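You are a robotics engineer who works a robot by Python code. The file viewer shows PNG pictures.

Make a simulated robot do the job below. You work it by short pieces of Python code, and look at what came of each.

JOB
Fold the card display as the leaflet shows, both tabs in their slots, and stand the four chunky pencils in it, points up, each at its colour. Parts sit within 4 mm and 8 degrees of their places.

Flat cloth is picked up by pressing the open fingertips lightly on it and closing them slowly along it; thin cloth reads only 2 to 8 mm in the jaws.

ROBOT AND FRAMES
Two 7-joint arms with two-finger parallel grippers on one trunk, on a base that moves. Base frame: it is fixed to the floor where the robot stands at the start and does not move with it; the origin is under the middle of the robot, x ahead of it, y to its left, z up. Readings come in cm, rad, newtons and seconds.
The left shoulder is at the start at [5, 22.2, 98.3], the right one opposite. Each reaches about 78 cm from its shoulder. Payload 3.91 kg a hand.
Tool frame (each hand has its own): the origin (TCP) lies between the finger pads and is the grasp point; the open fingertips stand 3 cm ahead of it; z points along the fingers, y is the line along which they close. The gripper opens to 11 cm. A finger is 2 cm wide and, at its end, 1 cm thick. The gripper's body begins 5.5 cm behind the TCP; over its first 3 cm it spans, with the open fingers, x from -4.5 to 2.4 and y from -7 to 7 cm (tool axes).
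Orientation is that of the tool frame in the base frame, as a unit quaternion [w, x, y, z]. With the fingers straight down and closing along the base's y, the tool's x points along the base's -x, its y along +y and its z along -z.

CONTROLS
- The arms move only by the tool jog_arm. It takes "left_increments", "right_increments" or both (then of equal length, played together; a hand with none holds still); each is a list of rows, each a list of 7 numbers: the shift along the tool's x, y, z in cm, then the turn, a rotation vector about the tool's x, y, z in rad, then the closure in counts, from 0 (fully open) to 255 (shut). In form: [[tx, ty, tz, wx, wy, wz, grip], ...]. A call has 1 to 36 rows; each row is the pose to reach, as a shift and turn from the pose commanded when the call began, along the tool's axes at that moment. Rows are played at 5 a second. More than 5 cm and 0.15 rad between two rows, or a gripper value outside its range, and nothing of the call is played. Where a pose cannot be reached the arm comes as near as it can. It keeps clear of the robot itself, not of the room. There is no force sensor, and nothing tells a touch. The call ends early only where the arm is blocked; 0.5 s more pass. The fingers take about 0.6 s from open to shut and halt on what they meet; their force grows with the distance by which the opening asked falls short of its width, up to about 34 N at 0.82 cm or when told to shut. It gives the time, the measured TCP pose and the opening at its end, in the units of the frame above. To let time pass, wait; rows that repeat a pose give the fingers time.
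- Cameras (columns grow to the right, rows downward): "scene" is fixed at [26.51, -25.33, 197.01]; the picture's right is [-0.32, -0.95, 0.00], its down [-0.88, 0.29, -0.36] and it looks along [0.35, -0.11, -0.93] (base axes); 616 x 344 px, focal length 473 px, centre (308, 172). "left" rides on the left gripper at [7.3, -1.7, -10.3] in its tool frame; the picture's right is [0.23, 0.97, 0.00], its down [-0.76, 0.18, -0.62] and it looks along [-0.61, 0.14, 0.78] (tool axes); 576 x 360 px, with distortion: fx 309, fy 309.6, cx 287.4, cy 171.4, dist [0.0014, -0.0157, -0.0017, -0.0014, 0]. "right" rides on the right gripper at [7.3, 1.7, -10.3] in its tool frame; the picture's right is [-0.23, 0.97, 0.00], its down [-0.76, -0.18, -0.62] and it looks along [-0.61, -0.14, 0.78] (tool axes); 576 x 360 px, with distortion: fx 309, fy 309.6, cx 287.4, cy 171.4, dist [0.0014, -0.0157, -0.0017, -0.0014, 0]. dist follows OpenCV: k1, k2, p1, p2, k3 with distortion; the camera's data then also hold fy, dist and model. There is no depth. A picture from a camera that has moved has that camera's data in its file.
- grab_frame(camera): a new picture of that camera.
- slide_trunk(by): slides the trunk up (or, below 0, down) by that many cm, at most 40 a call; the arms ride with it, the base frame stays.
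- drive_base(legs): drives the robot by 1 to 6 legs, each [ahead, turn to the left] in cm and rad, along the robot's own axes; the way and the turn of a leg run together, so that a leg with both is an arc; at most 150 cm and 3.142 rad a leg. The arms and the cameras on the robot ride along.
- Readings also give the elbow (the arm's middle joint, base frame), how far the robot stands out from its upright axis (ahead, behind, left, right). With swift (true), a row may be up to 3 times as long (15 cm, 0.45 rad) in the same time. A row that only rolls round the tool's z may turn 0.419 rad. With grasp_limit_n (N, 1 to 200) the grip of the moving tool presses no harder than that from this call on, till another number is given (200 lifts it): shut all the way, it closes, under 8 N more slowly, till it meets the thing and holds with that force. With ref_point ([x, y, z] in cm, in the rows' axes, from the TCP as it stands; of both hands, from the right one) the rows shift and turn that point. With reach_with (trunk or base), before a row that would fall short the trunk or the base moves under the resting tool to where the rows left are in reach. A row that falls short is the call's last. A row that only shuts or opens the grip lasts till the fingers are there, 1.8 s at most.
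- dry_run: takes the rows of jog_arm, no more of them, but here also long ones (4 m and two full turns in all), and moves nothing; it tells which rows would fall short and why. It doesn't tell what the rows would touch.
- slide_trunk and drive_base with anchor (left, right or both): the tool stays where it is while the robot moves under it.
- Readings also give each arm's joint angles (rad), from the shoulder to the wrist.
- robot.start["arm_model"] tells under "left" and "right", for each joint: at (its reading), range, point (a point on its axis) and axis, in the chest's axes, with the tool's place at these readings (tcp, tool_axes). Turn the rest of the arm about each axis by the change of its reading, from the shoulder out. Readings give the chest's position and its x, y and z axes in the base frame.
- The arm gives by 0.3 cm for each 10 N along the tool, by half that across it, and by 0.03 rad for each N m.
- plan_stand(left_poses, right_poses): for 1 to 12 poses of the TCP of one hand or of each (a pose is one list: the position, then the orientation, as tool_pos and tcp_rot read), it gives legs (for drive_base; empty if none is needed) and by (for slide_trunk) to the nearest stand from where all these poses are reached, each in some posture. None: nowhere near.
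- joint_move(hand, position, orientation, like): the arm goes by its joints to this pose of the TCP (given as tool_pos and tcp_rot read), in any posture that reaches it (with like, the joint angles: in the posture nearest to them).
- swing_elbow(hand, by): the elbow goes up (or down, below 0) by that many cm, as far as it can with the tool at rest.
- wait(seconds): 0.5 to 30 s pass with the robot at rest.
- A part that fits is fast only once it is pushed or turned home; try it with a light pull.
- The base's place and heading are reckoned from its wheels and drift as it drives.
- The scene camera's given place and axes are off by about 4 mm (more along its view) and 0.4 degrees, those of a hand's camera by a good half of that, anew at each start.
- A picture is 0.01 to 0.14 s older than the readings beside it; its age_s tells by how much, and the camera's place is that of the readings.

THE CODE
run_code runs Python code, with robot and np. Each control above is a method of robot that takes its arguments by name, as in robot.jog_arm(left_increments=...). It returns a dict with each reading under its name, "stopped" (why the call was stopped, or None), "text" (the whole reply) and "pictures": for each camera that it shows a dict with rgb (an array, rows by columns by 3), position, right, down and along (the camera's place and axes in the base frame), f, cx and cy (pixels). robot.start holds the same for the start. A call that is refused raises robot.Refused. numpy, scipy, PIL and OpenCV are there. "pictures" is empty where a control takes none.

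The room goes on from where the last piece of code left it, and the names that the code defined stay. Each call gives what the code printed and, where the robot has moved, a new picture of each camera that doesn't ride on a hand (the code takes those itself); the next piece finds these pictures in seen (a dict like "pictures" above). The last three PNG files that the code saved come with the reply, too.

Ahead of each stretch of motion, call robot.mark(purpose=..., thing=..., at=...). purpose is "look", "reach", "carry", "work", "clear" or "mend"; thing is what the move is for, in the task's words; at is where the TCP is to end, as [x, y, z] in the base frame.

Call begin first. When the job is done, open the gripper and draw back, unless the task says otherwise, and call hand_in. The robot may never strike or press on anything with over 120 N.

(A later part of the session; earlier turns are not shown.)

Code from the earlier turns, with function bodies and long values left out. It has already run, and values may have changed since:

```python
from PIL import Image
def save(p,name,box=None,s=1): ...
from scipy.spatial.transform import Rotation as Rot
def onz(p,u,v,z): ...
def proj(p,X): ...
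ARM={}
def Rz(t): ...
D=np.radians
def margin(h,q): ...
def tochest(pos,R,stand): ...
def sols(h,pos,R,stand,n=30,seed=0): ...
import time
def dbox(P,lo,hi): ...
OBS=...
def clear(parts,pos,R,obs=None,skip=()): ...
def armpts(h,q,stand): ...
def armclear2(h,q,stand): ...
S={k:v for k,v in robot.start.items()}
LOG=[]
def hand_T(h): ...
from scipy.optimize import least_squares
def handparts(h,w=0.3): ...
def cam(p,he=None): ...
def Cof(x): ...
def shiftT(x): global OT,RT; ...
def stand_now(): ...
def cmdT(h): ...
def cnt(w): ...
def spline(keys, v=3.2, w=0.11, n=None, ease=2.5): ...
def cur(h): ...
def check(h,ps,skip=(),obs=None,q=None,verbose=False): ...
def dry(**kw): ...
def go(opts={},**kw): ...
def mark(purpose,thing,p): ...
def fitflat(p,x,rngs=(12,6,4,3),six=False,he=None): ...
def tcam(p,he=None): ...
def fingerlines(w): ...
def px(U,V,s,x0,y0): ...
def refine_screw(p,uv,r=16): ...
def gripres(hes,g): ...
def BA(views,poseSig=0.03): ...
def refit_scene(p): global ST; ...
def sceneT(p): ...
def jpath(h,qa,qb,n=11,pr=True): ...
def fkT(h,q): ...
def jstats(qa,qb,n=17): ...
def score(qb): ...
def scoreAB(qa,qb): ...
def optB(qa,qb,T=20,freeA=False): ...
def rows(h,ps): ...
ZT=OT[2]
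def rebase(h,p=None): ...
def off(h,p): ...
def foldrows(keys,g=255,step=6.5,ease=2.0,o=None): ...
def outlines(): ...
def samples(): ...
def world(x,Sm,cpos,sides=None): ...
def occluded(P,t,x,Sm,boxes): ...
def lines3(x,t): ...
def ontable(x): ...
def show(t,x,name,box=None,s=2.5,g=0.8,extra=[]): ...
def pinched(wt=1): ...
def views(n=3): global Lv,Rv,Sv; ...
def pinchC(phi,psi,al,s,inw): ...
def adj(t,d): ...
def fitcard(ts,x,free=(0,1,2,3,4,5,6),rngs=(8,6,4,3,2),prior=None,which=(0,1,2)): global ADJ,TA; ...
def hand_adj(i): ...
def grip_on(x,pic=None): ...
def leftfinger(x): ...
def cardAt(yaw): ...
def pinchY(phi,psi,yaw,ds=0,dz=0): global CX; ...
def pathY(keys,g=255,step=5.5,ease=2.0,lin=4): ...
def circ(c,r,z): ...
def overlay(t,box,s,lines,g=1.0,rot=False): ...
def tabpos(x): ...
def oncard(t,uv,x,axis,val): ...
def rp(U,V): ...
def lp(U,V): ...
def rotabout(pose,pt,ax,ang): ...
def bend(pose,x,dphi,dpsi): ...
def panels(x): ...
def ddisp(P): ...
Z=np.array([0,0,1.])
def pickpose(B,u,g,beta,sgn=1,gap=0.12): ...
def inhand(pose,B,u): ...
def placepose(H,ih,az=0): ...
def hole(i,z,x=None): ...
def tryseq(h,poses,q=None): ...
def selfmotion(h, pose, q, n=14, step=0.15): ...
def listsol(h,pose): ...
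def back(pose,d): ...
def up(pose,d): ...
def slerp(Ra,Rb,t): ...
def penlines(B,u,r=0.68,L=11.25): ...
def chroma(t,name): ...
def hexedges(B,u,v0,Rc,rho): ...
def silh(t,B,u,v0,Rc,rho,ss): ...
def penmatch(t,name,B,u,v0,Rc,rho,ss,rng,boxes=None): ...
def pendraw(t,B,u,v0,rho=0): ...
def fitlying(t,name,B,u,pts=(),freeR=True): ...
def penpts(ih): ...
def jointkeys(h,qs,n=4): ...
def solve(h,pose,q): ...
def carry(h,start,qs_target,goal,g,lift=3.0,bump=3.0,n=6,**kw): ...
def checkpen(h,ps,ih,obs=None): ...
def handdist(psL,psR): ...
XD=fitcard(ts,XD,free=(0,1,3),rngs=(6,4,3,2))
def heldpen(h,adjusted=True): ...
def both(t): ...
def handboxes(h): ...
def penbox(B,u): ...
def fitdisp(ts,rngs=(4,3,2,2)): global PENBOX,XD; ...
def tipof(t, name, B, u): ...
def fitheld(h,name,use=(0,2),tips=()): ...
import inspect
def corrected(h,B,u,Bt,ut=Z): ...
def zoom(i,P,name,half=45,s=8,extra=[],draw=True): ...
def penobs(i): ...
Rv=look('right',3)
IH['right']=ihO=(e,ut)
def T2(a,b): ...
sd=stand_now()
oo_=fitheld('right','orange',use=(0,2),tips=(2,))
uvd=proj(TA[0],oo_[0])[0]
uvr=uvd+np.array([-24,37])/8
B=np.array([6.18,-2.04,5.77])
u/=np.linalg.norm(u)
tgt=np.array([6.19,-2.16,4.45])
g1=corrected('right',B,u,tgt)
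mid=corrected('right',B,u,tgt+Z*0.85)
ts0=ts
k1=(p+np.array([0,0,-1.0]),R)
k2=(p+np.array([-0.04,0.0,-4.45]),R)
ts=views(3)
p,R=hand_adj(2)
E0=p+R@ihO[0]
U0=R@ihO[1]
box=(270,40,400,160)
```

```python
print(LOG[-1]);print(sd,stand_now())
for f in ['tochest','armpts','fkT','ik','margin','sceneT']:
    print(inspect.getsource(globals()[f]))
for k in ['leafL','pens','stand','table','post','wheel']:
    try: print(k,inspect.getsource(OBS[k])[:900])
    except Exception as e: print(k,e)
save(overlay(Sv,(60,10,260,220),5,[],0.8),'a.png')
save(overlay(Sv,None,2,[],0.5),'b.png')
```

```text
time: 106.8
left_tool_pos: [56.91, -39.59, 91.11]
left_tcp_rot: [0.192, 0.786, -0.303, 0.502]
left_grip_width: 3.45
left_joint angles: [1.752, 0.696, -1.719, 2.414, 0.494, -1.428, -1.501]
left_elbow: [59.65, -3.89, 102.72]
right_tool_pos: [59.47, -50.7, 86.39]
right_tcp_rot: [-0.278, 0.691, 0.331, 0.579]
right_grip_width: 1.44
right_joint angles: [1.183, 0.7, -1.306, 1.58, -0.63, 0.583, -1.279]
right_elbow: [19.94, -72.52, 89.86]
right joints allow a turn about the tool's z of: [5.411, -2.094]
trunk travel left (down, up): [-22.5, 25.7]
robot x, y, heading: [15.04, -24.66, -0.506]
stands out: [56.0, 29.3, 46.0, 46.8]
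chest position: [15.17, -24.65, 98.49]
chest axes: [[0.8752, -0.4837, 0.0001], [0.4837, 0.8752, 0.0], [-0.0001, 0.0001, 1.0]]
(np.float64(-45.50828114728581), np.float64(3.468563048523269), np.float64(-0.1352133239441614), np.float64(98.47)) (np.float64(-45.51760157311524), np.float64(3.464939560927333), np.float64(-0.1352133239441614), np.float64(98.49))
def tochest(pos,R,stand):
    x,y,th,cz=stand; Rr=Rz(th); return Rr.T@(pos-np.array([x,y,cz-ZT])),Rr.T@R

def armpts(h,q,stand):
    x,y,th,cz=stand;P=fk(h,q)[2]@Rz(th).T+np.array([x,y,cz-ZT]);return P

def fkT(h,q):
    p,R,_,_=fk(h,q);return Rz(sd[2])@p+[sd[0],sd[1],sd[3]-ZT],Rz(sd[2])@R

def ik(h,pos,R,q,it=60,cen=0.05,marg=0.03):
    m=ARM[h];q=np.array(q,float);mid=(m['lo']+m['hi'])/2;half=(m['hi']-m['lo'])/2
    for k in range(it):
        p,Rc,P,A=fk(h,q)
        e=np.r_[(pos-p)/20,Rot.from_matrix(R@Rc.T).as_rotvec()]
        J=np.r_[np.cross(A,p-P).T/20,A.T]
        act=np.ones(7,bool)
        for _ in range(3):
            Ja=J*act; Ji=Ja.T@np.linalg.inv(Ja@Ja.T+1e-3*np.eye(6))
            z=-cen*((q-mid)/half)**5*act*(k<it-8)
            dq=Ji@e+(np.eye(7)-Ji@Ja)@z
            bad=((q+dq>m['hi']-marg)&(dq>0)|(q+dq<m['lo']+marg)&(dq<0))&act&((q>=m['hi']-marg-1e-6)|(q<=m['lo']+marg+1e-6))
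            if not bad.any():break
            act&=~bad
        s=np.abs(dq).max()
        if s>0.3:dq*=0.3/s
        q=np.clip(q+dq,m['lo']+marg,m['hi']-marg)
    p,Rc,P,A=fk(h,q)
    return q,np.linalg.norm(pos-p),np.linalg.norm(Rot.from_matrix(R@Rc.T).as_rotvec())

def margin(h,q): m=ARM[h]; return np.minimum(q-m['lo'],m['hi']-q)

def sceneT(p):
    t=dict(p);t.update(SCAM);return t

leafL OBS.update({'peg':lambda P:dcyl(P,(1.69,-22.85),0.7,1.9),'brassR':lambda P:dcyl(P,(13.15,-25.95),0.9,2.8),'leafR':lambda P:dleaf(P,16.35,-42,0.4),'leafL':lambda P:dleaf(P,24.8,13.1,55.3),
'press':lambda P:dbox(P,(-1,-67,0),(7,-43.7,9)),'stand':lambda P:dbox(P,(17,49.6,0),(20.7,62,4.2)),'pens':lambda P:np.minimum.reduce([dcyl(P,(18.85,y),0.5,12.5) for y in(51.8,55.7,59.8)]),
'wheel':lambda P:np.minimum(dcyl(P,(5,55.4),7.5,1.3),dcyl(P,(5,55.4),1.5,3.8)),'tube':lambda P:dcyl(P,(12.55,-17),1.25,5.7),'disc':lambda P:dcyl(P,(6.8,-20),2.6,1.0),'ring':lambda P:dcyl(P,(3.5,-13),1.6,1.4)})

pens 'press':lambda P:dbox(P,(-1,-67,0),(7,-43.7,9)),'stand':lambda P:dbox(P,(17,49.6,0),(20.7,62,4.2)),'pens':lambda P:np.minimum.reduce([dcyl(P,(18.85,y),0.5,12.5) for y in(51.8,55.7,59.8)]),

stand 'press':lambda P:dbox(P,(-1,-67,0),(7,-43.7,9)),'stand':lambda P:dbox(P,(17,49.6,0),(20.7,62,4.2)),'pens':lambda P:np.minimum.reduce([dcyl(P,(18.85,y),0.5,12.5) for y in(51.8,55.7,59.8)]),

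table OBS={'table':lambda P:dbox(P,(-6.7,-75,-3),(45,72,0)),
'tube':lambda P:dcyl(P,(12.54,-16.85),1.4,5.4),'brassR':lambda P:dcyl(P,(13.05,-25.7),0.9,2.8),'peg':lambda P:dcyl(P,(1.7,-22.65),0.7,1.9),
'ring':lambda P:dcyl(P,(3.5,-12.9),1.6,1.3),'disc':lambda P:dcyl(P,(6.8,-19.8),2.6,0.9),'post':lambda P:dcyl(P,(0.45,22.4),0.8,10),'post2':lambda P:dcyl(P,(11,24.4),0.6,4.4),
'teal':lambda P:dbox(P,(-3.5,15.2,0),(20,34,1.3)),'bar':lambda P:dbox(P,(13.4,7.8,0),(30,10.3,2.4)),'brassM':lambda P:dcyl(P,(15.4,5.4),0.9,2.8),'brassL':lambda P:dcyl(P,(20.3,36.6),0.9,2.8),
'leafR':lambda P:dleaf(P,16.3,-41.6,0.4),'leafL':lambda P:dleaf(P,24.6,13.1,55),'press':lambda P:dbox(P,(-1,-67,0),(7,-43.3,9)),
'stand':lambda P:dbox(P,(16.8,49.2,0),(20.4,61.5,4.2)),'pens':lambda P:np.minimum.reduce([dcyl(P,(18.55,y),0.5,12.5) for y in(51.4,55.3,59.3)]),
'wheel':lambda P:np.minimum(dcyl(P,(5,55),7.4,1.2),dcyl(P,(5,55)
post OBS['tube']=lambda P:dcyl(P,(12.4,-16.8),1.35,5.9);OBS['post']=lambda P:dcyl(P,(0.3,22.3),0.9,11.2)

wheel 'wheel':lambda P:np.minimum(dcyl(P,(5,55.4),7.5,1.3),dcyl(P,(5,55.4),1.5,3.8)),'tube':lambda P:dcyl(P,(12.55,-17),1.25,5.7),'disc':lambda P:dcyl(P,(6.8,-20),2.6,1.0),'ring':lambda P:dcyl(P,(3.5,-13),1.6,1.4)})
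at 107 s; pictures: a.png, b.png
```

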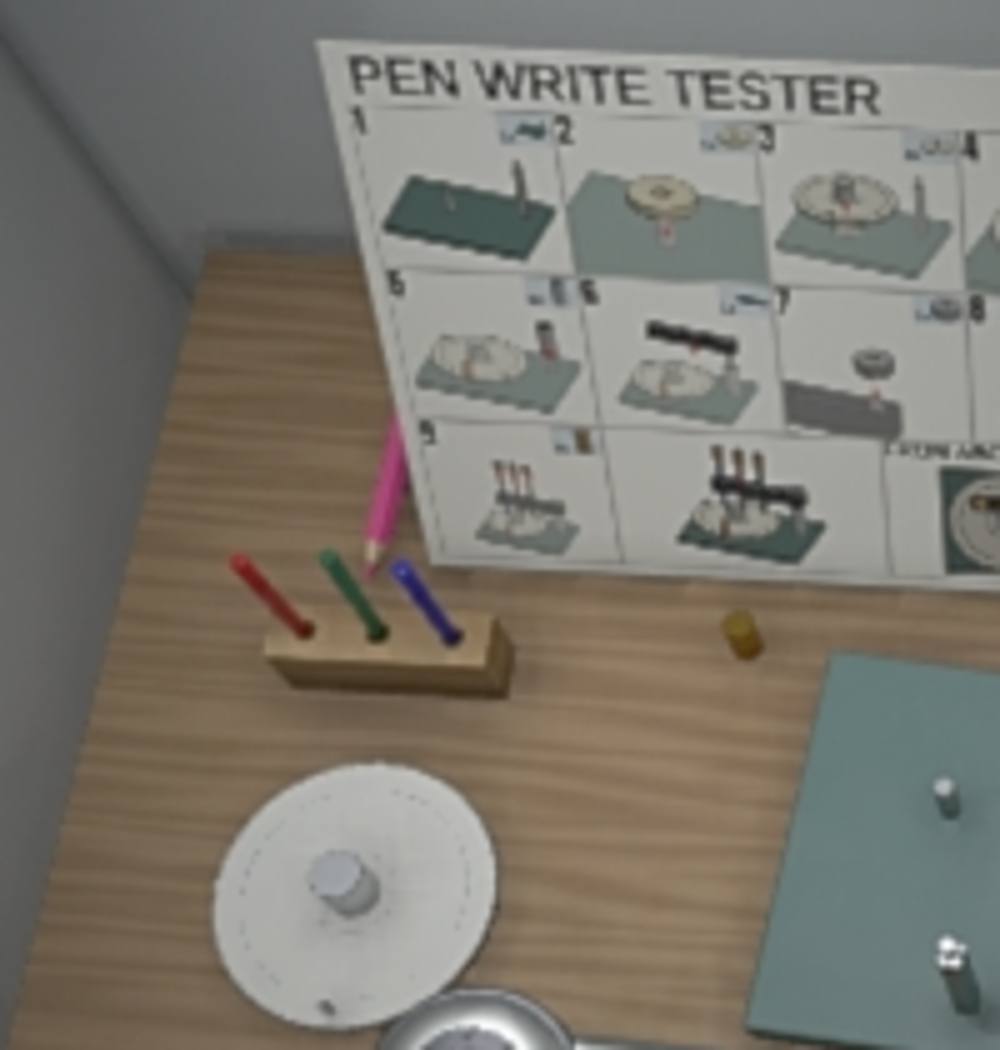

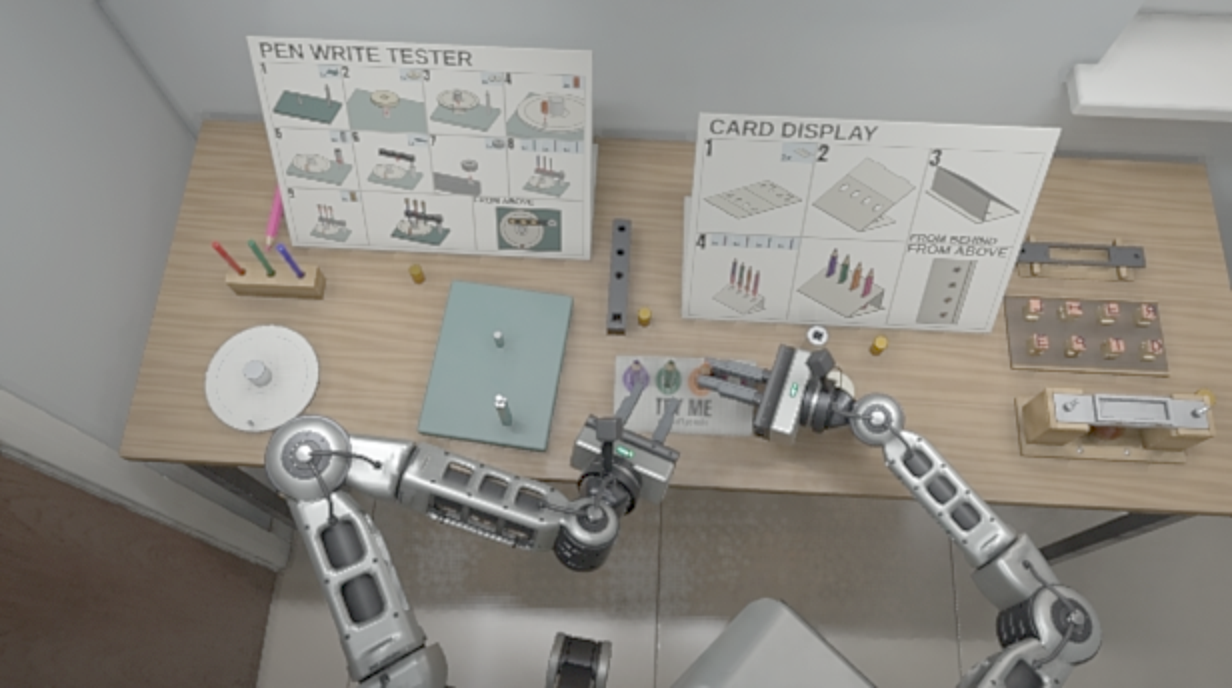

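```python
OBS['orange']=penobs(2);OBS['wall']=lambda P:72-P[:,1]
P_=armpts('left',np.array(S['left_joint angles']),sd);print(P_)
for q4 in (0.3,0.45,0.6,0.8,1.0):
    P_=armpts('left',np.array([1.5,0.5,-1.5,q4,0,0,0]),sd);print(q4,np.linalg.norm(P_[5]-P_[1]))
Bk,uk=np.array([34.95,58.45,.65]),np.array([-1,-0.015,0]);uk/=np.linalg.norm(uk)
for g in (6.6,7.1,7.6):
  for beta in (8,12,16,20):
    pk=pickpose(Bk,uk,g,beta,-1);hp=handparts('left',2.5);ob=[o for o in OBS if o!='table']
    ih=inhand(pk,Bk,uk);pl=placepose(hole(3,0),ih,0);hp2=handparts('left',2.4)
    wr=pk[0]-pk[1][:,2]*np.linalg.norm(armpts('left',np.array(S['left_joint angles']),sd)[5]-hand_T('left')[0])
    print(g,beta,'wr',wr,[clear({n:X},*pk,obs=ob)[::2] for n,X in hp.items()],'|place',[clear({n:X},*pl)[::2] for n,X in hp2.items()])
print('wheel',onz(Sv,290,330,-78+10))
print(robot.start['text'][:900])
```

```text
[[-38.43  18.43  20.4 ]
 [-37.56  24.81  20.4 ]
 [-30.11  29.58  21.64]
 [-11.65  39.02  24.45]
 [-12.15  29.65  23.45]
 [-17.3   10.91  21.02]
 [-12.65   9.12  18.7 ]]
0.3 58.50284891402714
0.45 57.977961323362635
0.6 57.127190922683646
0.8 55.49443714727389
1.0 53.30738485439182
6.6 8 wr [25.34 58.31 22.06] [(-0.0, 'leafL'), (0.1, 'leafL'), (3.0, 'leafL'), (3.9, 'leafL')] |place [(0.9, 'display'), (5.3, 'table'), (0.1, 'table'), (5.5, 'table')]
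6.6 12 wr [23.84 58.28 21.86] [(-0.0, 'leafL'), (0.7, 'leafL'), (3.0, 'leafL'), (3.1, 'pens')] |place [(1.0, 'display'), (5.9, 'table'), (0.9, 'table'), (6.5, 'table')]
6.6 16 wr [22.36 58.26 21.56] [(-0.0, 'leafL'), (0.9, 'pens'), (3.2, 'leafL'), (2.1, 'pens')] |place [(1.1, 'display'), (6.5, 'table'), (1.9, 'table'), (7.6, 'table')]
6.6 20 wr [20.89 58.24 21.15] [(-0.0, 'leafL'), (0.0, 'pens'), (3.7, 'leafL'), (1.2, 'pens')] |place [(1.2, 'orange'), (6.7, 'orange'), (2.9, 'table'), (8.6, 'table')]
7.1 8 wr [24.84 58.3  22.06] [(-0.0, 'leafL'), (0.5, 'leafL'), (3.0, 'leafL'), (3.6, 'pens')] |place [(1.2, 'orange'), (5.8, 'table'), (0.3, 'table'), (5.9, 'table')]
7.1 12 wr [23.34 58.28 21.86] [(-0.0, 'leafL'), (1.1, 'leafL'), (3.0, 'leafL'), (2.7, 'pens')] |place [(1.2, 'orange'), (6.4, 'table'), (1.2, 'table'), (7.0, 'table')]
7.1 16 wr [21.86 58.25 21.56] [(-0.0, 'leafL'), (0.4, 'pens'), (3.4, 'leafL'), (1.8, 'pens')] |place [(1.2, 'orange'), (7.0, 'table'), (2.2, 'table'), (8.0, 'table')]
7.1 20 wr [20.39 58.23 21.15] [(-0.0, 'leafL'), (-0.4, 'pens'), (3.9, 'leafL'), (1.0, 'pens')] |place [(1.2, 'orange'), (6.8, 'orange'), (3.3, 'table'), (9.1, 'table')]
7.6 8 wr [24.34 58.29 22.06] [(-0.0, 'leafL'), (0.9, 'leafL'), (3.0, 'leafL'), (3.3, 'pens')] |place [(1.2, 'orange'), (6.3, 'table'), (0.6, 'table'), (6.4, 'table')]
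7.6 12 wr [22.84 58.27 21.86] [(-0.0, 'leafL'), (0.9, 'pens'), (3.1, 'leafL'), (2.4, 'pens')] |place [(1.2, 'orange'), (6.9, 'table'), (1.5, 'table'), (7.4, 'table')]
7.6 16 wr [21.36 58.25 21.56] [(-0.0, 'leafL'), (0.1, 'pens'), (3.6, 'leafL'), (1.6, 'pens')] |place [(1.2, 'orange'), (7.1, 'orange'), (2.6, 'table'), (8.5, 'table')]
7.6 20 wr [19.89 58.22 21.15] [(-0.0, 'leafL'), (-0.4, 'pens'), (4.1, 'leafL'), (0.7, 'pens')] |place [(1.2, 'orange'), (6.9, 'orange'), (3.7, 'table'), (9.5, 'table')]
wheel [-25.08  14.12 -68.  ]
time: 0.0
left_tool_pos: [40.33, -1.64, 111.03]
left_tcp_rot: [0.0, 0.0, 1.0, 0.0]
left_grip_width: 10.99
left_joint angles: [2.236, 0.024, -1.443, 1.009, 2.105, -2.011, 1.152]
left_elbow: [28.28, 21.21, 116.71]
right_tool_pos: [15.98, -55.28, 99.02]
right_tcp_rot: [0.0, 0.0, 1.0, 0.0]
right_grip_width: 11.01
right_joint angles: [1.997, 0.255, 1.114, 1.772, 1.087, 1.796, 0.963]
right_elbow: [30.61, -31.32, 110.75]
trunk travel left (down, up): [-22.5, 25.7]
robot x, y, heading: [-0.08, -0.17, 0.001]
stands out: [44.8, 29.3, 29.3, 62.4]
chest position: [0.07, -0.07, 98.39]
chest axes: [[1.0, 0.0, 0.0], [0.0, 1.0, 0.0], [0.0, 0.0, 1.0]]
at 107 s; pictures: none, as the robot has not moved
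```

```python
pkK=pickpose(Bk,uk,7.2,12,-1);ihK=inhand(pkK,Bk,uk)
def show_sols(h,pose,st,n=14):
    out=[]
    for q in sols(h,*pose,st,n):
        P_=armpts(h,q,st);out.append((margin(h,q).min(),q,P_[3],armclear2(h,q,st)))
    for m_,q,e,a in sorted(out,key=lambda o:-o[0])[:4]: print('     m %.2f'%m_,q,'elb',e,a[:2])
for st in [(-35.3,6,D(-20),98.5),(-36,9,D(-8),98.5),(-39,14,D(-12),98.5),(-45.5,3.46,D(-7.75),98.5)]:
    print(st)
    print('  pick');show_sols('left',pkK,st)
    for az in (-20,0):
        print('  place',az);show_sols('left',placepose(hole(3,0),ihK,az),st)
print(ARM['left']['lo'],ARM['left']['hi'])
```

```text
(-35.3, 6, np.float64(-0.3490658503988659), 98.5)
  pick
     m 0.60 [ 1.8   0.68  1.92  0.63  1.24  1.31 -0.92] elb [ 4.1  36.86 24.73] (np.float64(9.8), 'pens')
     m 0.53 [ 1.37  1.26 -1.11  0.63 -1.76  1.48 -0.29] elb [-3.48 47.69 19.2 ] (np.float64(8.8), 'pens')
     m 0.41 [ 1.12  1.18 -0.49  0.63 -2.14  1.6  -0.34] elb [-2.68 46.67 16.67] (np.float64(8.2), 'pens')
     m 0.16 [-0.99  1.99  0.35  0.63 -0.8   1.19 -0.38] elb [-2.73 46.36 25.89] (np.float64(9.9), 'pens')
  place -20
     m 0.21 [ 0.26  0.04 -0.96  2.31  2.33  1.48 -2.45] elb [-14.91  21.89  -8.09] (np.float64(7.8), 'table')
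     m 0.21 [ 2.08 -0.07 -2.27  2.31 -2.56  1.8  -0.56] elb [ 0.65 12.74 33.68] (np.float64(13.7), 'table')
     m 0.12 [ 1.94  0.04 -2.18  2.31  0.47 -1.89  2.42] elb [ 3.37 15.08 30.04] (np.float64(13.7), 'table')
  place 0
     m 0.16 [ 0.19 -0.24 -0.96  2.06  1.9   1.57 -2.39] elb [-19.97  14.78  -7.36] (np.float64(11.0), 'table')
     m 0.10 [ 2.14 -0.3  -2.22  2.06 -2.08  1.83 -0.44] elb [-3.73  7.25 34.48] (np.float64(14.4), 'table')
     m 0.06 [ 2.03 -0.22 -2.16  2.06  0.96 -1.95  2.62] elb [-1.1   8.59 32.04] (np.float64(14.4), 'table')
(-36, 9, np.float64(-0.13962634015954636), 98.5)
  pick
     m 0.32 [ 1.44  0.76 -0.75  0.35 -2.23  1.52 -0.35] elb [-3.   46.58 19.05] (np.float64(8.8), 'pens')
     m 0.32 [ 1.65  0.47  1.82  0.35  1.4   1.38 -0.67] elb [-0.52 41.89 22.07] (np.float64(9.4), 'pens')
     m 0.32 [ 1.54  0.8  -1.27  0.35 -1.78  1.44 -0.32] elb [-3.36 47.18 20.29] (np.float64(9.0), 'pens')
     m 0.31 [ 1.69  0.8  -1.98  0.35 -1.17  1.34 -0.33] elb [-3.37 47.1  22.17] (np.float64(9.4), 'pens')
  place -20
     m 0.29 [ 0.41 -0.12 -1.09  2.05  2.43  1.41 -2.38] elb [-16.33  23.44  -6.16] (np.float64(8.7), 'table')
     m 0.26 [ 1.76 -0.08 -2.    2.05  0.3  -1.75  2.11] elb [ 0.36 22.17 25.08] (np.float64(11.9), 'post')
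     m 0.19 [ 2.   -0.21 -2.15  2.05 -2.65  1.64 -0.76] elb [-2.72 18.81 31.42] (np.float64(13.7), 'table')
  place 0
     m 0.05 [ 0.38 -0.35 -1.12  1.79  2.07  1.6  -2.25] elb [-18.83  17.11  -4.71] (np.float64(10.8), 'table')
     m 0.05 [ 1.79 -0.32 -1.99  1.79  0.62 -1.96  2.25] elb [-2.51 15.61 25.55] (np.float64(14.4), 'table')
     m 0.03 [ 1.91 -0.37 -2.05  1.79 -2.38  1.88 -0.79] elb [-4.06 14.38 28.47] (np.float64(14.4), 'table')
(-39, 14, np.float64(-0.20943951023931956), 98.5)
  pick
     m 0.45 [ 1.69  0.4   1.89  0.49  1.32  1.34 -0.66] elb [-0.77 42.31 23.07] (np.float64(9.5), 'pens')
     m 0.45 [ 1.5   0.86 -1.22  0.49 -1.82  1.46 -0.17] elb [-4.65 51.19 19.64] (np.float64(9.0), 'pens')
     m 0.45 [ 1.38  0.8  -0.71  0.49 -2.23  1.55 -0.21] elb [-4.17 50.24 17.74] (np.float64(8.6), 'pens')
  place -20
     m 0.32 [ 1.68 -0.08 -1.94  1.86  0.27 -1.67  2.  ] elb [-1.55 24.53 22.81] (np.float64(10.2), 'post')
     m 0.22 [ 0.5  -0.19 -1.03  1.86  2.43  1.37 -2.32] elb [-16.64  24.61  -4.53] (np.float64(9.0), 'table')
     m 0.19 [ 1.94 -0.21 -2.14  1.86 -2.64  1.56 -0.86] elb [-4.46 21.4  29.73] (np.float64(13.7), 'table')
  place 0
     m 0.09 [ 1.68 -0.31 -1.94  1.56  0.51 -1.91  2.09] elb [-4.7  18.26 22.61] (np.float64(12.7), 'post')
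     m 0.03 [ 1.82 -0.37 -2.04  1.56 -2.45  1.83 -0.93] elb [-6.16 17.   26.12] (np.float64(14.4), 'table')
     m 0.03 [ 0.59 -0.37 -1.1   1.56  2.2   1.66 -2.11] elb [-16.63  19.23  -1.6 ] (np.float64(9.7), 'table')
(-45.5, 3.46, np.float64(-0.13526301702956053), 98.5)
  pick
  place -20
     m 0.50 [ 1.26  0.35 -1.58  2.01 -0.1  -1.45  1.52] elb [-9.39 29.42 11.75] (np.float64(9.8), 'post')
     m 0.12 [ 0.58  0.12 -0.92  2.01  2.74  1.26 -2.33] elb [-20.1   24.46  -3.76] (np.float64(11.0), 'table')
     m 0.03 [ 2.05  0.02 -2.34  2.01 -2.83  1.35 -0.75] elb [-10.84  20.26  32.9 ] (np.float64(13.7), 'table')
  place 0
     m 0.29 [ 1.92 -0.11 -2.17  1.81 -2.54  1.66 -0.85] elb [-10.45  16.05  29.3 ] (np.float64(14.4), 'table')
     m 0.25 [ 1.75 -0.02 -2.02  1.81  0.42 -1.76  2.12] elb [-8.72 18.55 24.81] (np.float64(14.4), 'table')
     m 0.21 [ 0.49 -0.19 -0.89  1.81  2.29  1.43 -2.3 ] elb [-23.97  15.8   -4.56] (np.float64(13.0), 'table')
[-1.15 -0.4  -2.57  0.03 -2.86 -2.01 -3.  ] [2.97 2.57 2.57 2.51 2.86 2.01 3.  ]
at 107 s; pictures: none, as the robot has not moved
```

```python
sd=stand_now();sd0=sd
def topre(pose,st):
    # the pose that, riding with the robot from the present stand to st, ends at 'pose'
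    p,R=tochest(*pose,st);Rr=Rz(sd0[2]);return Rr@p+np.array([sd0[0],sd0[1],sd0[3]-ZT]),Rr@R
def ride(pose,st):
    p,R=tochest(*pose,sd0);Rr=Rz(st[2]);return Rr@p+np.array([st[0],st[1],st[3]-ZT]),Rr@R
for st in [(-36.5,8.5,D(-17),98.49),(-37.5,10.5,D(-16),98.49),(-36,9,D(-14),98.49)]:
    print(st);sd=st
    qp=solve('left',pkK,np.array([1.5,0.86,-1.22,0.49,-1.82,1.46,-0.17]));print(' pick',qp,margin('left',qp).min().round(2))
    print(' pre ',solve('left',back(pkK,9),qp))
    for az in (-25,-20,-12):
        pl=placepose(hole(3,0),ihK,az);ql=solve('left',pl,np.array([1.94,-0.21,-2.14,1.86,-2.64,1.56,-0.86]))
        qh=solve('left',up(pl,7),ql)
        print(' place',az,ql,margin('left',ql).min().round(2),qh,margin('left',qh).min().round(2),[clear({n:X},*pl)[::2] for n,X in handparts('left',2.3).items()])
sd=sd0
```

```text
(-36.5, 8.5, np.float64(-0.29670597283903605), 98.49)
 pick [ 1.46  1.14 -1.23  0.62 -1.74  1.46 -0.23] 0.54
 pre  [ 1.71  1.19 -1.3   0.71 -1.81  1.66 -0.2 ]
 place -25 [ 2.05 -0.06 -2.26  2.22 -2.69  1.66 -0.68] 0.17 [ 2.24  0.05 -2.11  2.27 -2.54  1.56 -0.8 ] 0.25 [(0.3, 'orange'), (4.0, 'green'), (0.8, 'table'), (6.7, 'table')]
 place -20 [ 2.04 -0.11 -2.22  2.17 -2.59  1.71 -0.66] 0.27 [ 2.24 -0.01 -2.09  2.22 -2.44  1.62 -0.77] 0.3 [(0.6, 'orange'), (4.7, 'green'), (1.1, 'table'), (6.8, 'table')]
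 place -12 [ 2.03 -0.18 -2.18  2.08 -2.44  1.79 -0.65] 0.22 [ 2.24 -0.1  -2.07  2.12 -2.29  1.7  -0.74] 0.3 [(1.1, 'orange'), (5.9, 'green'), (1.4, 'table'), (6.9, 'table')]
(-37.5, 10.5, np.float64(-0.2792526803190927), 98.49)
 pick [ 1.47  1.08 -1.24  0.61 -1.76  1.46 -0.19] 0.54
 pre  [ 1.71  1.13 -1.31  0.7  -1.8   1.65 -0.15]
 place -25 [ 2.03 -0.08 -2.23  2.12 -2.7   1.6  -0.73] 0.17 [ 2.2   0.02 -2.1   2.17 -2.55  1.52 -0.85] 0.31 [(0.3, 'orange'), (4.0, 'green'), (0.8, 'table'), (6.7, 'table')]
 place -20 [ 2.02 -0.13 -2.2   2.07 -2.6   1.66 -0.72] 0.26 [ 2.2  -0.05 -2.08  2.11 -2.46  1.58 -0.83] 0.36 [(0.6, 'orange'), (4.7, 'green'), (1.1, 'table'), (6.8, 'table')]
 place -12 [ 2.   -0.21 -2.16  1.97 -2.46  1.74 -0.71] 0.2 [ 2.2  -0.14 -2.05  2.02 -2.32  1.67 -0.81] 0.27 [(1.1, 'orange'), (5.9, 'green'), (1.4, 'table'), (6.9, 'table')]
(-36, 9, np.float64(-0.24434609527920614), 98.49)
 pick [ 1.47  1.07 -1.24  0.63 -1.75  1.46 -0.21] 0.54
 pre  [ 1.7   1.12 -1.31  0.72 -1.79  1.66 -0.17]
 place -25 [ 2.04 -0.11 -2.22  2.17 -2.69  1.63 -0.7 ] 0.17 [ 2.22 -0.   -2.08  2.22 -2.54  1.54 -0.82] 0.29 [(0.3, 'orange'), (4.0, 'green'), (0.8, 'table'), (6.7, 'table')]
 place -20 [ 2.03 -0.16 -2.19  2.12 -2.59  1.69 -0.69] 0.24 [ 2.22 -0.07 -2.06  2.17 -2.45  1.6  -0.8 ] 0.34 [(0.6, 'orange'), (4.7, 'green'), (1.1, 'table'), (6.8, 'table')]
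 place -12 [ 2.01 -0.23 -2.15  2.03 -2.45  1.77 -0.68] 0.17 [ 2.22 -0.15 -2.03  2.07 -2.3   1.69 -0.77] 0.25 [(1.1, 'orange'), (5.9, 'green'), (1.4, 'table'), (6.9, 'table')]
at 107 s; pictures: none, as the robot has not moved
```

```python
ST2=(-37.0,9.0,D(-15),98.49)
sd=ST2
qPick=solve('left',pkK,np.array([1.5,0.86,-1.22,0.49,-1.82,1.46,-0.17]));preK=back(pkK,10);qPre=solve('left',preK,qPick)
plK=placepose(hole(3,0),ihK,-15);qPl=solve('left',plK,np.array([2.03,-0.16,-2.19,2.12,-2.59,1.69,-0.69]));qHov=solve('left',up(plK,7),qPl)
print(qPick,qPre,qHov,qPl)
qL0=np.array(S['left_joint angles'])
# right park (after the drive)
parkR=placepose(np.array([4.0,-16.0,11.5]),ihO,68);print('parkR',parkR[0]);parkR0=topre(parkR,ST2);print(parkR0[0],parkR0[1][:,2])
sd=sd0
qMid=np.array([1.85,1.0,-1.5,1.45,-1.2,1.2,-0.6])
for q in (qL0,qL0*.75+qMid*.25,qL0*.5+qMid*.5,qL0*.25+qMid*.75,qMid,qMid*.5+qPre*.5,qPre):
    p,R=fkT('left',q);print(q,p,R[:,2],R[:,0])
```

```text
[ 1.49  1.04 -1.25  0.53 -1.76  1.46 -0.26] [ 1.75  1.1  -1.33  0.63 -1.81  1.67 -0.21] [ 2.24 -0.1  -2.07  2.11 -2.36  1.63 -0.77] [ 2.05 -0.19 -2.2   2.06 -2.49  1.7  -0.66]
parkR [  3.02 -18.43  19.59]
[ -2.36 -18.69  19.59] [ 0.25  0.95 -0.17]
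[ 1.75  0.7  -1.72  2.41  0.49 -1.43 -1.5 ] [-1.24  4.71 13.01] [ 0.85 -0.33 -0.42] [ 0.39 -0.15  0.91]
[ 1.78  0.77 -1.66  2.17  0.07 -0.77 -1.28] [ 4.14 -0.77 24.46] [ 0.73 -0.69  0.03] [0.12 0.17 0.98]
[ 1.8   0.85 -1.61  1.93 -0.35 -0.11 -1.05] [ 5.46 -0.48 30.05] [ 0.43 -0.89  0.13] [-0.07  0.11  0.99]
[ 1.83  0.92 -1.55  1.69 -0.78  0.54 -0.83] [ 8.88  5.97 26.7 ] [ 0.32 -0.91 -0.25] [-0.11 -0.29  0.95]
[ 1.85  1.   -1.5   1.45 -1.2   1.2  -0.6 ] [13.27 21.81 20.63] [ 0.38 -0.55 -0.74] [ 0.22 -0.73  0.65]
[ 1.8   1.05 -1.41  1.04 -1.5   1.43 -0.4 ] [17.34 41.98 18.11] [ 0.45 -0.2  -0.87] [ 0.73 -0.46  0.5 ]
[ 1.75  1.1  -1.33  0.63 -1.81  1.67 -0.21] [ 9.88 60.22 13.04] [ 0.21  0.03 -0.98] [0.97 0.14 0.21]
at 107 s; pictures: none, as the robot has not moved
```

```python
from scipy.optimize import minimize
from scipy.interpolate import CubicSpline
def qpath(W,n):
    W=np.array(W);return CubicSpline(np.linspace(0,1,len(W)),W,bc_type='natural')(np.linspace(0,1,n))
def optpath(h,q0,q1,nw=3,n=17,pen=None,wq=0.35,init=None,wr=1.0):
    W0=np.array([q0+(q1-q0)*(i+1)/(nw+1) for i in range(nw)]) if init is None else np.array(init)
    def f(z):
        Q=qpath([q0,*z.reshape(-1,7),q1],n);F=[fkT(h,q) for q in Q];P=np.array([a[0] for a in F]);Rs=Rot.from_matrix([a[1] for a in F])
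        res=[(np.diff(P,axis=0)/3.2).ravel(),wr*((Rs[:-1].inv()*Rs[1:]).as_rotvec()/0.12).ravel(),(np.diff(Q,axis=0)/0.12*wq).ravel(),
             np.concatenate([np.maximum(0,0.2-margin(h,q))*30 for q in Q[2:-2]])]
        if pen: res.append(np.concatenate([np.atleast_1d(pen(i/(n-1),q,*a)) for i,(q,a) in enumerate(zip(Q,F))]))
        return np.concatenate(res)
    r=least_squares(f,W0.ravel(),max_nfev=25);return qpath([q0,*r.x.reshape(-1,7),q1],n)
sd=ST2
preK=up(back(pkK,4),7);qPre=solve('left',preK,qPick);print(preK[0],qPre)
def pen1(s,q,p,R):
    zmin=np.interp(s,[0,0.2,0.85,1],[12,23,23,13])
    return [max(0,zmin-p[2])*2]
t0=time.time() if 'time' in globals() else 0
Q=optpath('left',qL0,qPre,pen=pen1,wq=0.6)
for q in Q:
    p,R=fkT('left',q);print(q,p,R[:,2],R[:,0],armpts('left',q,sd)[3],clear(handparts('left',3),p,R))
sd=sd0
```

```text
[26.37 58.32 14.17] [ 1.81  0.97 -1.35  0.4  -1.84  1.66 -0.31]
[ 1.75  0.7  -1.72  2.41  0.49 -1.43 -1.5 ] [ 7.08  4.65 13.01] [ 0.8  -0.43 -0.42] [ 0.37 -0.2   0.91] [ 1.08 39.99 24.47] (0.3, 'fing', 'green')
[ 1.83  0.84 -1.79  2.35  0.37 -1.17 -1.45] [11.46  6.07 16.18] [ 0.82 -0.5  -0.29] [ 0.29 -0.07  0.95] [-1.06 44.05 25.45] (2.9, 'body', 'purple')
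[ 1.9   0.98 -1.86  2.28  0.24 -0.92 -1.39] [15.11  8.51 19.42] [ 0.82 -0.56 -0.16] [0.21 0.03 0.98] [-3.58 47.59 25.77] (5.8, 'wrist', 'post')
[ 1.96  1.11 -1.91  2.2   0.11 -0.68 -1.32] [18.06 11.65 22.15] [ 0.8  -0.6  -0.05] [0.14 0.1  0.98] [-6.1  50.41 25.48] (6.3, 'wrist', 'post')
[ 1.99  1.21 -1.95  2.1  -0.02 -0.44 -1.22] [20.6  15.23 23.92] [ 0.77 -0.64  0.02] [0.1  0.15 0.98] [-8.26 52.42 24.81] (8.2, 'wrist', 'post')
[ 2.    1.28 -1.96  1.98 -0.16 -0.22 -1.09] [23.06 19.08 24.5 ] [ 0.75 -0.66  0.04] [0.1  0.17 0.98] [-9.83 53.68 24.08] (9.9, 'fing', 'leafL')
[ 2.    1.32 -1.95  1.84 -0.31 -0.01 -0.95] [25.39 23.09 24.18] [ 0.73 -0.68  0.01] [0.13 0.16 0.98] [-10.8   54.39  23.52] (7.7, 'fing', 'leafL')
[ 1.99  1.34 -1.93  1.69 -0.46  0.2  -0.79] [27.4  27.13 23.46] [ 0.72 -0.69 -0.06] [0.2  0.12 0.97] [-11.25  54.69  23.25] (5.6, 'fing', 'leafL')
[ 1.99  1.35 -1.89  1.54 -0.6   0.42 -0.65] [28.86 31.06 22.97] [ 0.71 -0.69 -0.17] [0.29 0.06 0.96] [-11.28  54.7   23.32] (4.0, 'fing', 'leafL')
[ 2.01  1.33 -1.84  1.4  -0.74  0.64 -0.52] [29.63 34.76 23.18] [ 0.69 -0.66 -0.29] [ 0.38 -0.01  0.92] [-10.99  54.48  23.73] (3.5, 'fing', 'leafL')
[ 2.03  1.3  -1.78  1.26 -0.89  0.86 -0.42] [29.89 38.43 23.84] [ 0.67 -0.61 -0.42] [ 0.48 -0.08  0.87] [-10.46  54.05  24.41] (3.7, 'fing', 'leafL')
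[ 2.05  1.26 -1.72  1.13 -1.03  1.07 -0.34] [29.81 42.16 24.48] [ 0.65 -0.53 -0.55] [ 0.58 -0.12  0.81] [-9.72 53.41 25.22] (4.1, 'fing', 'leafL')
[ 2.05  1.21 -1.65  0.99 -1.18  1.24 -0.29] [29.62 45.92 24.52] [ 0.62 -0.43 -0.66] [ 0.68 -0.14  0.72] [-8.77 52.56 25.96] (4.3, 'fing', 'leafL')
[ 2.02  1.16 -1.58  0.85 -1.34  1.38 -0.27] [29.43 49.61 23.43] [ 0.57 -0.31 -0.76] [ 0.77 -0.13  0.63] [-7.57 51.5  26.39] (4.0, 'fing', 'leafL')
[ 1.96  1.1  -1.5   0.7  -1.51  1.49 -0.27] [29.05 53.01 21.19] [ 0.49 -0.19 -0.85] [ 0.85 -0.09  0.51] [-6.17 50.23 26.42] (3.4, 'fing', 'leafL')
[ 1.89  1.04 -1.43  0.55 -1.67  1.58 -0.29] [28.12 55.96 18.  ] [ 0.37 -0.08 -0.93] [ 0.93 -0.05  0.37] [-4.67 48.79 26.03] (3.3, 'fing', 'leafL')
[ 1.81  0.97 -1.35  0.4  -1.84  1.66 -0.31] [26.37 58.32 14.17] [ 0.21  0.   -0.98] [0.98 0.01 0.21] [-3.19 47.24 25.24] (2.9, 'fing', 'leafL')
at 107 s; pictures: none, as the robot has not moved
```

```python
for uv in [(277,570),(262,688),(0,455),(0,385),(283,535)]:
    print(uv,onz(Sv,uv[0]/2,uv[1]/2,-78))
print('table corners',onz(Sv,122/2,456/2,0),onz(Sv,204/2,120/2,0))
pts=[np.array([[x,y,z]]) for x in(-20,-30,-40) for y in (66,73) for z in (22,)]
for p in pts:print(p,proj(Sv,p),proj(cam(Rv),p))
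save(overlay(cam(Rv),None,2,[(np.array([[-60,73,22],[0,73,22.]]),(255,0,0)),(np.array([[-60,73,0],[0,73,0.]]),(0,255,0))],0.6),'a.png')
Image.fromarray(robot.start['pictures']['scene']['rgb']).resize((1232,688),Image.BICUBIC).save('b.png')
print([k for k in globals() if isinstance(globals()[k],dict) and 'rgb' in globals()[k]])
```

```text
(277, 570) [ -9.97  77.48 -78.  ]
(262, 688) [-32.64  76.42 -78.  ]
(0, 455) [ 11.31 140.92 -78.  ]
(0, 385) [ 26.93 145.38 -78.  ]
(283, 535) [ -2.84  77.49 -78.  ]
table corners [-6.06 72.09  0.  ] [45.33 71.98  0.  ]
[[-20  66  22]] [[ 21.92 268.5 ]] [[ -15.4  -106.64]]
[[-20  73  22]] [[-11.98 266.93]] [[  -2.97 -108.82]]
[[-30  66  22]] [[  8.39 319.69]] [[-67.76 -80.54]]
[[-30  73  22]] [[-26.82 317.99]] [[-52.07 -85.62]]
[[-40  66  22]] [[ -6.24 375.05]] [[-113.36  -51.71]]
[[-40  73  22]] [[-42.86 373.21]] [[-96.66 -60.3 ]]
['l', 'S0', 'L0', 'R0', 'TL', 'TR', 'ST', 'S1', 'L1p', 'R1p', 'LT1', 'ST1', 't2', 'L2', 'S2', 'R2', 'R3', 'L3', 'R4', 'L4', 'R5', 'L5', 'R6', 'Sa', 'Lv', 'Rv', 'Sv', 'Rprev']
at 107 s; pictures: a.png, b.png
```

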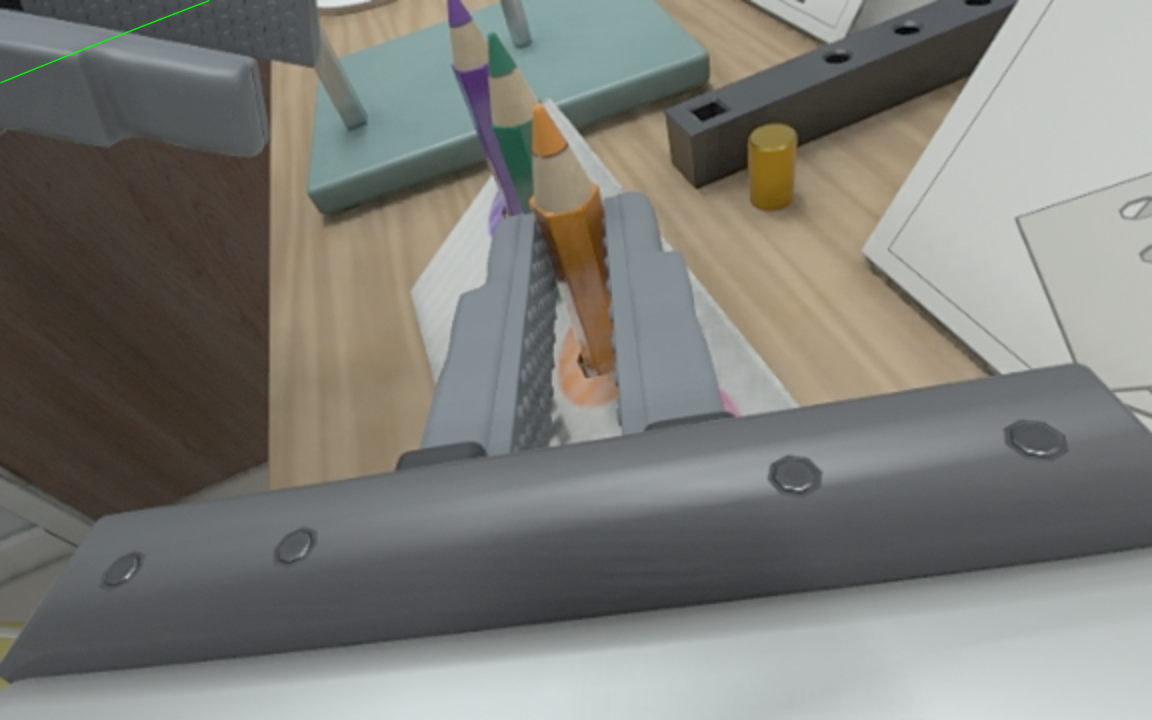

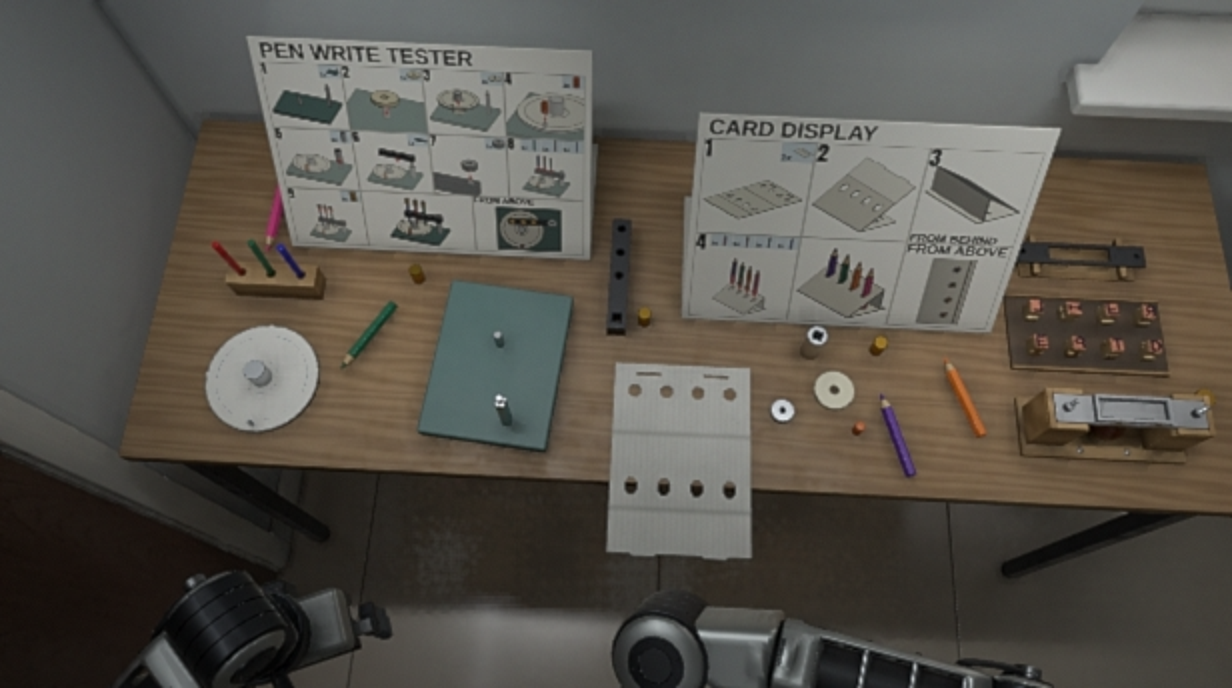

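```python
OBS['wall']=lambda P:np.minimum(76-P[:,1],dbox(P,(-32,69.5,17),(-14,77,30)))
ST2=(-36.3,8.0,D(-17),98.49);sd=ST2
qPick=solve('left',pkK,np.array([1.5,0.86,-1.22,0.49,-1.82,1.46,-0.17]))
preK=up(back(pkK,4),7);qPre=solve('left',preK,qPick)
plK=placepose(hole(3,0),ihK,-15);qPl=solve('left',plK,np.array([2.03,-0.16,-2.19,2.12,-2.59,1.69,-0.69]));qHov=solve('left',up(plK,7),qPl)
print(qPick,qPre,qHov,qPl)
def pen1(s,q,p,R):
    zmin=np.interp(s,[0,0.2,0.85,1],[12,23,23,13])
    return [max(0,zmin-p[2])*2,max(0,p[0]-27)*1.5]
Q=optpath('left',qL0,qPre,pen=pen1,wq=0.6)
parkR=placepose(np.array([4.0,-16.0,11.5]),ihO,68);parkR0=topre(parkR,ST2)
sd=sd0
gL=cnt(2.6)
KL=[fkT('left',q) for q in Q]
kL=[cur('left')]+[(*KL[i],cnt(3.45)) for i in (1,2,3)]
c0=cmdT('right');g0=cnt(2.5)
kR=[(*c0,g0),(*back(c0,3.0),g0),(back(c0,5.5)[0]+np.array([-1.2,0,3.2]),slerp(c0[1],parkR0[1],.35) if len(inspect.signature(slerp).parameters)==3 else c0[1],cnt(3.5)),(*parkR0,cnt(6.0))]
psR=spline(kR,v=2.6);psL=spline(kL,n=len(psR))
qa=check('left',psL,verbose=True);qb=check('right',psR,verbose=True);print(handdist(psL,psR))
th1=np.arctan2(ST2[1]-sd0[1],ST2[0]-sd0[0]);dist=np.hypot(ST2[1]-sd0[1],ST2[0]-sd0[0]);legs=[[0,float(th1-sd0[2])],[float(dist),0],[0,float(ST2[2]-th1)]];print(legs)
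sts=[(sd0[0],sd0[1],a,98.49) for a in np.linspace(sd0[2],th1,8)]+[(sd0[0]+(ST2[0]-sd0[0])*s,sd0[1]+(ST2[1]-sd0[1])*s,th1,98.49) for s in (.33,.66)]+[(ST2[0],ST2[1],a,98.49) for a in np.linspace(th1,ST2[2],10)]
for h,ps,q in (('left',psL,qa),('right',psR,qb)):
    print(h,min(clear(handparts(h,11*(1-ps[-1][2]/255)),*ride(ps[-1][:2],s)) for s in sts),min(armclear2(h,q,s) for s in sts))
```

```text
[ 1.46  1.15 -1.23  0.6  -1.74  1.46 -0.25] [ 1.81  1.08 -1.32  0.5  -1.86  1.68 -0.3 ] [ 2.27 -0.07 -2.09  2.18 -2.33  1.66 -0.72] [ 2.07 -0.17 -2.22  2.13 -2.46  1.75 -0.61]
[-0.83  4.97 13.44] (3.3, 'fing', 'purple') (np.float64(18.2), 'post', 20) [ 1.75  0.72 -1.71  2.41  0.49 -1.41 -1.51]
[ 0.11  5.39 14.11] (2.7, 'fing', 'purple') (np.float64(18.0), 'post', 21) [ 1.73  0.76 -1.69  2.4   0.45 -1.36 -1.52]
[ 1.6   6.24 15.29] (2.4, 'fing', 'purple') (np.float64(17.6), 'post', 22) [ 1.71  0.83 -1.67  2.38  0.4  -1.27 -1.53]
[ 2.95  7.23 16.51] (3.5, 'fing', 'purple') (np.float64(17.1), 'post', 24) [ 1.69  0.89 -1.65  2.36  0.35 -1.17 -1.53]
[ 4.14  8.37 17.78] (5.1, 'fing', 'purple') (np.float64(16.5), 'post', 25) [ 1.68  0.96 -1.62  2.34  0.31 -1.07 -1.54]
[ 5.19  9.66 19.02] (6.5, 'fing', 'purple') (np.float64(15.8), 'post', 26) [ 1.66  1.02 -1.59  2.32  0.28 -0.97 -1.54]
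[ 6.15 11.08 20.21] (6.7, 'body', 'post') (np.float64(15.1), 'post', 27) [ 1.64  1.08 -1.57  2.3   0.24 -0.86 -1.54]
[ 6.98 12.62 21.32] (6.5, 'body', 'post') (np.float64(14.5), 'post', 27) [ 1.62  1.14 -1.54  2.27  0.21 -0.76 -1.53]
[ 7.43 13.6  21.95] (6.4, 'body', 'post') (np.float64(14.3), 'post', 27) [ 1.61  1.18 -1.52  2.25  0.2  -0.69 -1.53]
[ 7.57 13.93 22.15] (6.5, 'body', 'post') (np.float64(14.2), 'post', 27) [ 1.6   1.19 -1.51  2.25  0.19 -0.67 -1.53]
left 10 rows; hand (2.4, 'fing', 'purple') @ 2 arm (np.float64(14.2), 'post', 27) ikerr 0.00 marg 0.10 q [ 1.6   1.19 -1.51  2.25  0.19 -0.67 -1.53]
[ 5.18 -5.15  8.11] (0.4, 'fing', 'orange') (np.float64(9.8), 'peg', 27) [ 1.18  0.71 -1.31  1.58 -0.64  0.59 -1.28]
[ 4.77 -6.55  8.33] (1.1, 'fing', 'orange') (np.float64(10.2), 'peg', 27) [ 1.17  0.75 -1.29  1.6  -0.63  0.61 -1.28]
[ 3.78 -8.36  9.54] (2.6, 'fing', 'display') (np.float64(11.8), 'peg', 27) [ 1.18  0.81 -1.26  1.64 -0.62  0.65 -1.27]
[ 2.81 -9.37 11.57] (4.5, 'fing', 'orange') (np.float64(14.2), 'peg', 27) [ 1.21  0.85 -1.25  1.67 -0.61  0.69 -1.24]
[  1.76 -10.65  13.4 ] (6.3, 'fing', 'orange') (np.float64(15.8), 'press', 24) [ 1.23  0.9  -1.23  1.71 -0.59  0.73 -1.21]
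[  0.68 -12.04  15.14] (8.2, 'fing', 'orange') (np.float64(16.0), 'press', 24) [ 1.25  0.95 -1.2   1.73 -0.57  0.77 -1.19]
[ -0.42 -13.49  16.8 ] (10.3, 'fing', 'orange') (np.float64(16.4), 'press', 25) [ 1.26  1.   -1.18  1.75 -0.54  0.82 -1.17]
[ -1.55 -15.02  18.39] (11.4, 'wrist', 'press') (np.float64(17.0), 'press', 26) [ 1.28  1.05 -1.15  1.77 -0.51  0.87 -1.16]
[ -2.23 -15.97  19.3 ] (11.7, 'wrist', 'press') (np.float64(17.3), 'press', 26) [ 1.28  1.08 -1.13  1.77 -0.5   0.91 -1.15]
[ -2.46 -16.29  19.59] (11.8, 'wrist', 'press') (np.float64(17.5), 'press', 26) [ 1.29  1.09 -1.12  1.77 -0.49  0.92 -1.15]
right 10 rows; hand (0.4, 'fing', 'orange') @ 0 arm (np.float64(9.8), 'peg', 27) ikerr 0.00 marg 0.74 q [ 1.29  1.09 -1.12  1.77 -0.49  0.92 -1.15]
7.1274452312410785
[[0, 0.5924405160461486], [10.272825898784552, 0], [0, -0.7539331649410231]]
left (6.0, 'wrist', 'post') (np.float64(9.4), 'wall', 11)
right (4.8, 'body', 'green') (np.float64(10.7), 'leafR', 27)
at 107 s; pictures: none, as the robot has not moved
```

```python
sd=ST2
def pen2(s,q,p,R):
    e=p+R@ihK[0];zmin=np.interp(s,[0,0.12,0.8,1],[10,19,17,6]);tip=e+R@ihK[1]*11.3
    cam_=p+R@np.array([8.1,-1.9,-11.3])
    return [max(0,zmin-e[2])*2,max(0,zmin-p[2])*2,max(0,e[0]-np.interp(s,[0,.15,.35,1],[36,33,24,20]))*1.5,max(0,zmin-cam_[2])*1]
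Q2=optpath('left',qPre,qHov,pen=pen2,wq=0.6,n=17)
for q in Q2:
    p,R=fkT('left',q);print(q,p,'end',p+R@ihK[0],armpts('left',q,sd)[3],clear(handparts('left',1.5),p,R),clear({'pen':penpts(ihK)},p,R))
seq=[fkT('left',q) for q in Q[1:]]+[pkK]+[fkT('left',q) for q in Q2]+[plK]
seq0=[(*topre(k,ST2),cnt(2.6)) for k in seq];sd=sd0
print(len(seq0))
rr=[(*back(c0,3.0),g0)]+[(*parkR0,cnt(6))]*(len(seq0)-1)
r=robot.dry_run(left_increments=rows('left',seq0),right_increments=rows('right',rr));print(r['text'])
```

```text
[ 1.81  1.08 -1.32  0.5  -1.86  1.68 -0.3 ] [26.37 58.32 14.17] end [34.12 58.44 11.56] [-3.15 47.63 24.57] (3.1, 'fing', 'leafL') (2.4, 'pen', 'leafL')
[ 1.89  1.15 -1.39  0.79 -1.84  1.72 -0.3 ] [26.49 54.6  18.29] end [34.27 53.38 16.07] [-4.68 49.07 25.2 ] (4.7, 'fing', 'leafL') (-0.4, 'pen', 'leafL')
[ 1.97  1.2  -1.46  1.06 -1.82  1.76 -0.31] [25.39 50.4  21.04] end [32.88 47.91 18.9 ] [-6.07 50.23 25.58] (6.8, 'fing', 'leafL') (2.0, 'pen', 'leafL')
[ 2.05  1.23 -1.53  1.31 -1.8   1.79 -0.32] [23.62 45.99 22.54] end [30.59 42.4  20.23] [-7.08 50.98 25.86] (8.9, 'fing', 'leafL') (4.6, 'pen', 'leafL')
[ 2.11  1.24 -1.59  1.52 -1.8   1.8  -0.33] [21.77 41.55 23.19] end [28.08 37.08 20.5 ] [-7.48 51.19 26.29] (10.7, 'fing', 'leafL') (6.9, 'pen', 'leafL')
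[ 2.15  1.21 -1.64  1.69 -1.81  1.81 -0.35] [20.25 37.14 23.4 ] end [25.83 32.06 20.24] [-7.18 50.75 27.06] (12.1, 'fing', 'leafL') (8.6, 'pen', 'leafL')
[ 2.19  1.15 -1.69  1.82 -1.83  1.81 -0.37] [19.06 32.81 23.52] end [23.9  27.35 19.81] [-6.37 49.71 28.23] (13.2, 'fing', 'leafL') (10.0, 'pen', 'leafL')
[ 2.22  1.07 -1.74  1.92 -1.86  1.8  -0.39] [18.04 28.57 23.72] end [22.19 22.96 19.43] [-5.28 48.12 29.73] (14.1, 'fing', 'leafL') (11.3, 'pen', 'leafL')
[ 2.24  0.98 -1.77  2.   -1.9   1.8  -0.42] [17.01 24.43 24.09] end [20.55 18.88 19.23] [-4.17 46.04 31.45] (14.1, 'body', 'post') (12.6, 'pen', 'leafL')
[ 2.26  0.87 -1.8   2.06 -1.95  1.8  -0.45] [15.8  20.44 24.65] end [18.88 15.12 19.25] [-3.24 43.57 33.3 ] (13.6, 'body', 'post') (14.0, 'pen', 'leafL')
[ 2.29  0.75 -1.82  2.11 -1.99  1.8  -0.48] [14.45 16.51 25.18] end [17.2  11.57 19.26] [-2.54 40.72 35.15] (13.7, 'body', 'post') (13.9, 'pen', 'purple')
[ 2.3   0.63 -1.85  2.15 -2.04  1.8  -0.52] [12.99 12.57 25.35] end [15.53  8.14 18.96] [-2.09 37.47 36.86] (13.2, 'body', 'purple') (11.5, 'pen', 'purple')
[ 2.31  0.5  -1.88  2.17 -2.09  1.79 -0.56] [11.44  8.6  24.85] end [13.85  4.78 18.03] [-1.88 33.84 38.24] (11.5, 'body', 'purple') (9.5, 'pen', 'purple')
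[ 2.31  0.36 -1.92  2.18 -2.15  1.77 -0.6 ] [ 9.83  4.65 23.42] end [12.15  1.54 16.22] [-1.89 29.87 39.14] (9.7, 'body', 'purple') (7.0, 'pen', 'green')
[ 2.3   0.22 -1.97  2.19 -2.21  1.74 -0.64] [ 8.04  0.85 21.14] end [10.33 -1.48 13.64] [-2.18 25.67 39.49] (8.2, 'body', 'purple') (4.1, 'pen', 'orange')
[ 2.29  0.07 -2.03  2.18 -2.27  1.7  -0.68] [ 5.97 -2.65 18.18] end [ 8.32 -4.15 10.49] [-2.83 21.4  39.3 ] (5.5, 'fing', 'orange') (1.7, 'pen', 'orange')
[ 2.27 -0.07 -2.09  2.18 -2.33  1.66 -0.72] [ 3.56 -5.68 14.75] end [ 6.08 -6.36  7.  ] [-3.9  17.2  38.63] (2.9, 'fing', 'orange') (1.8, 'pen', 'display')
35
every row is in reach
at 107 s; pictures: scene
```

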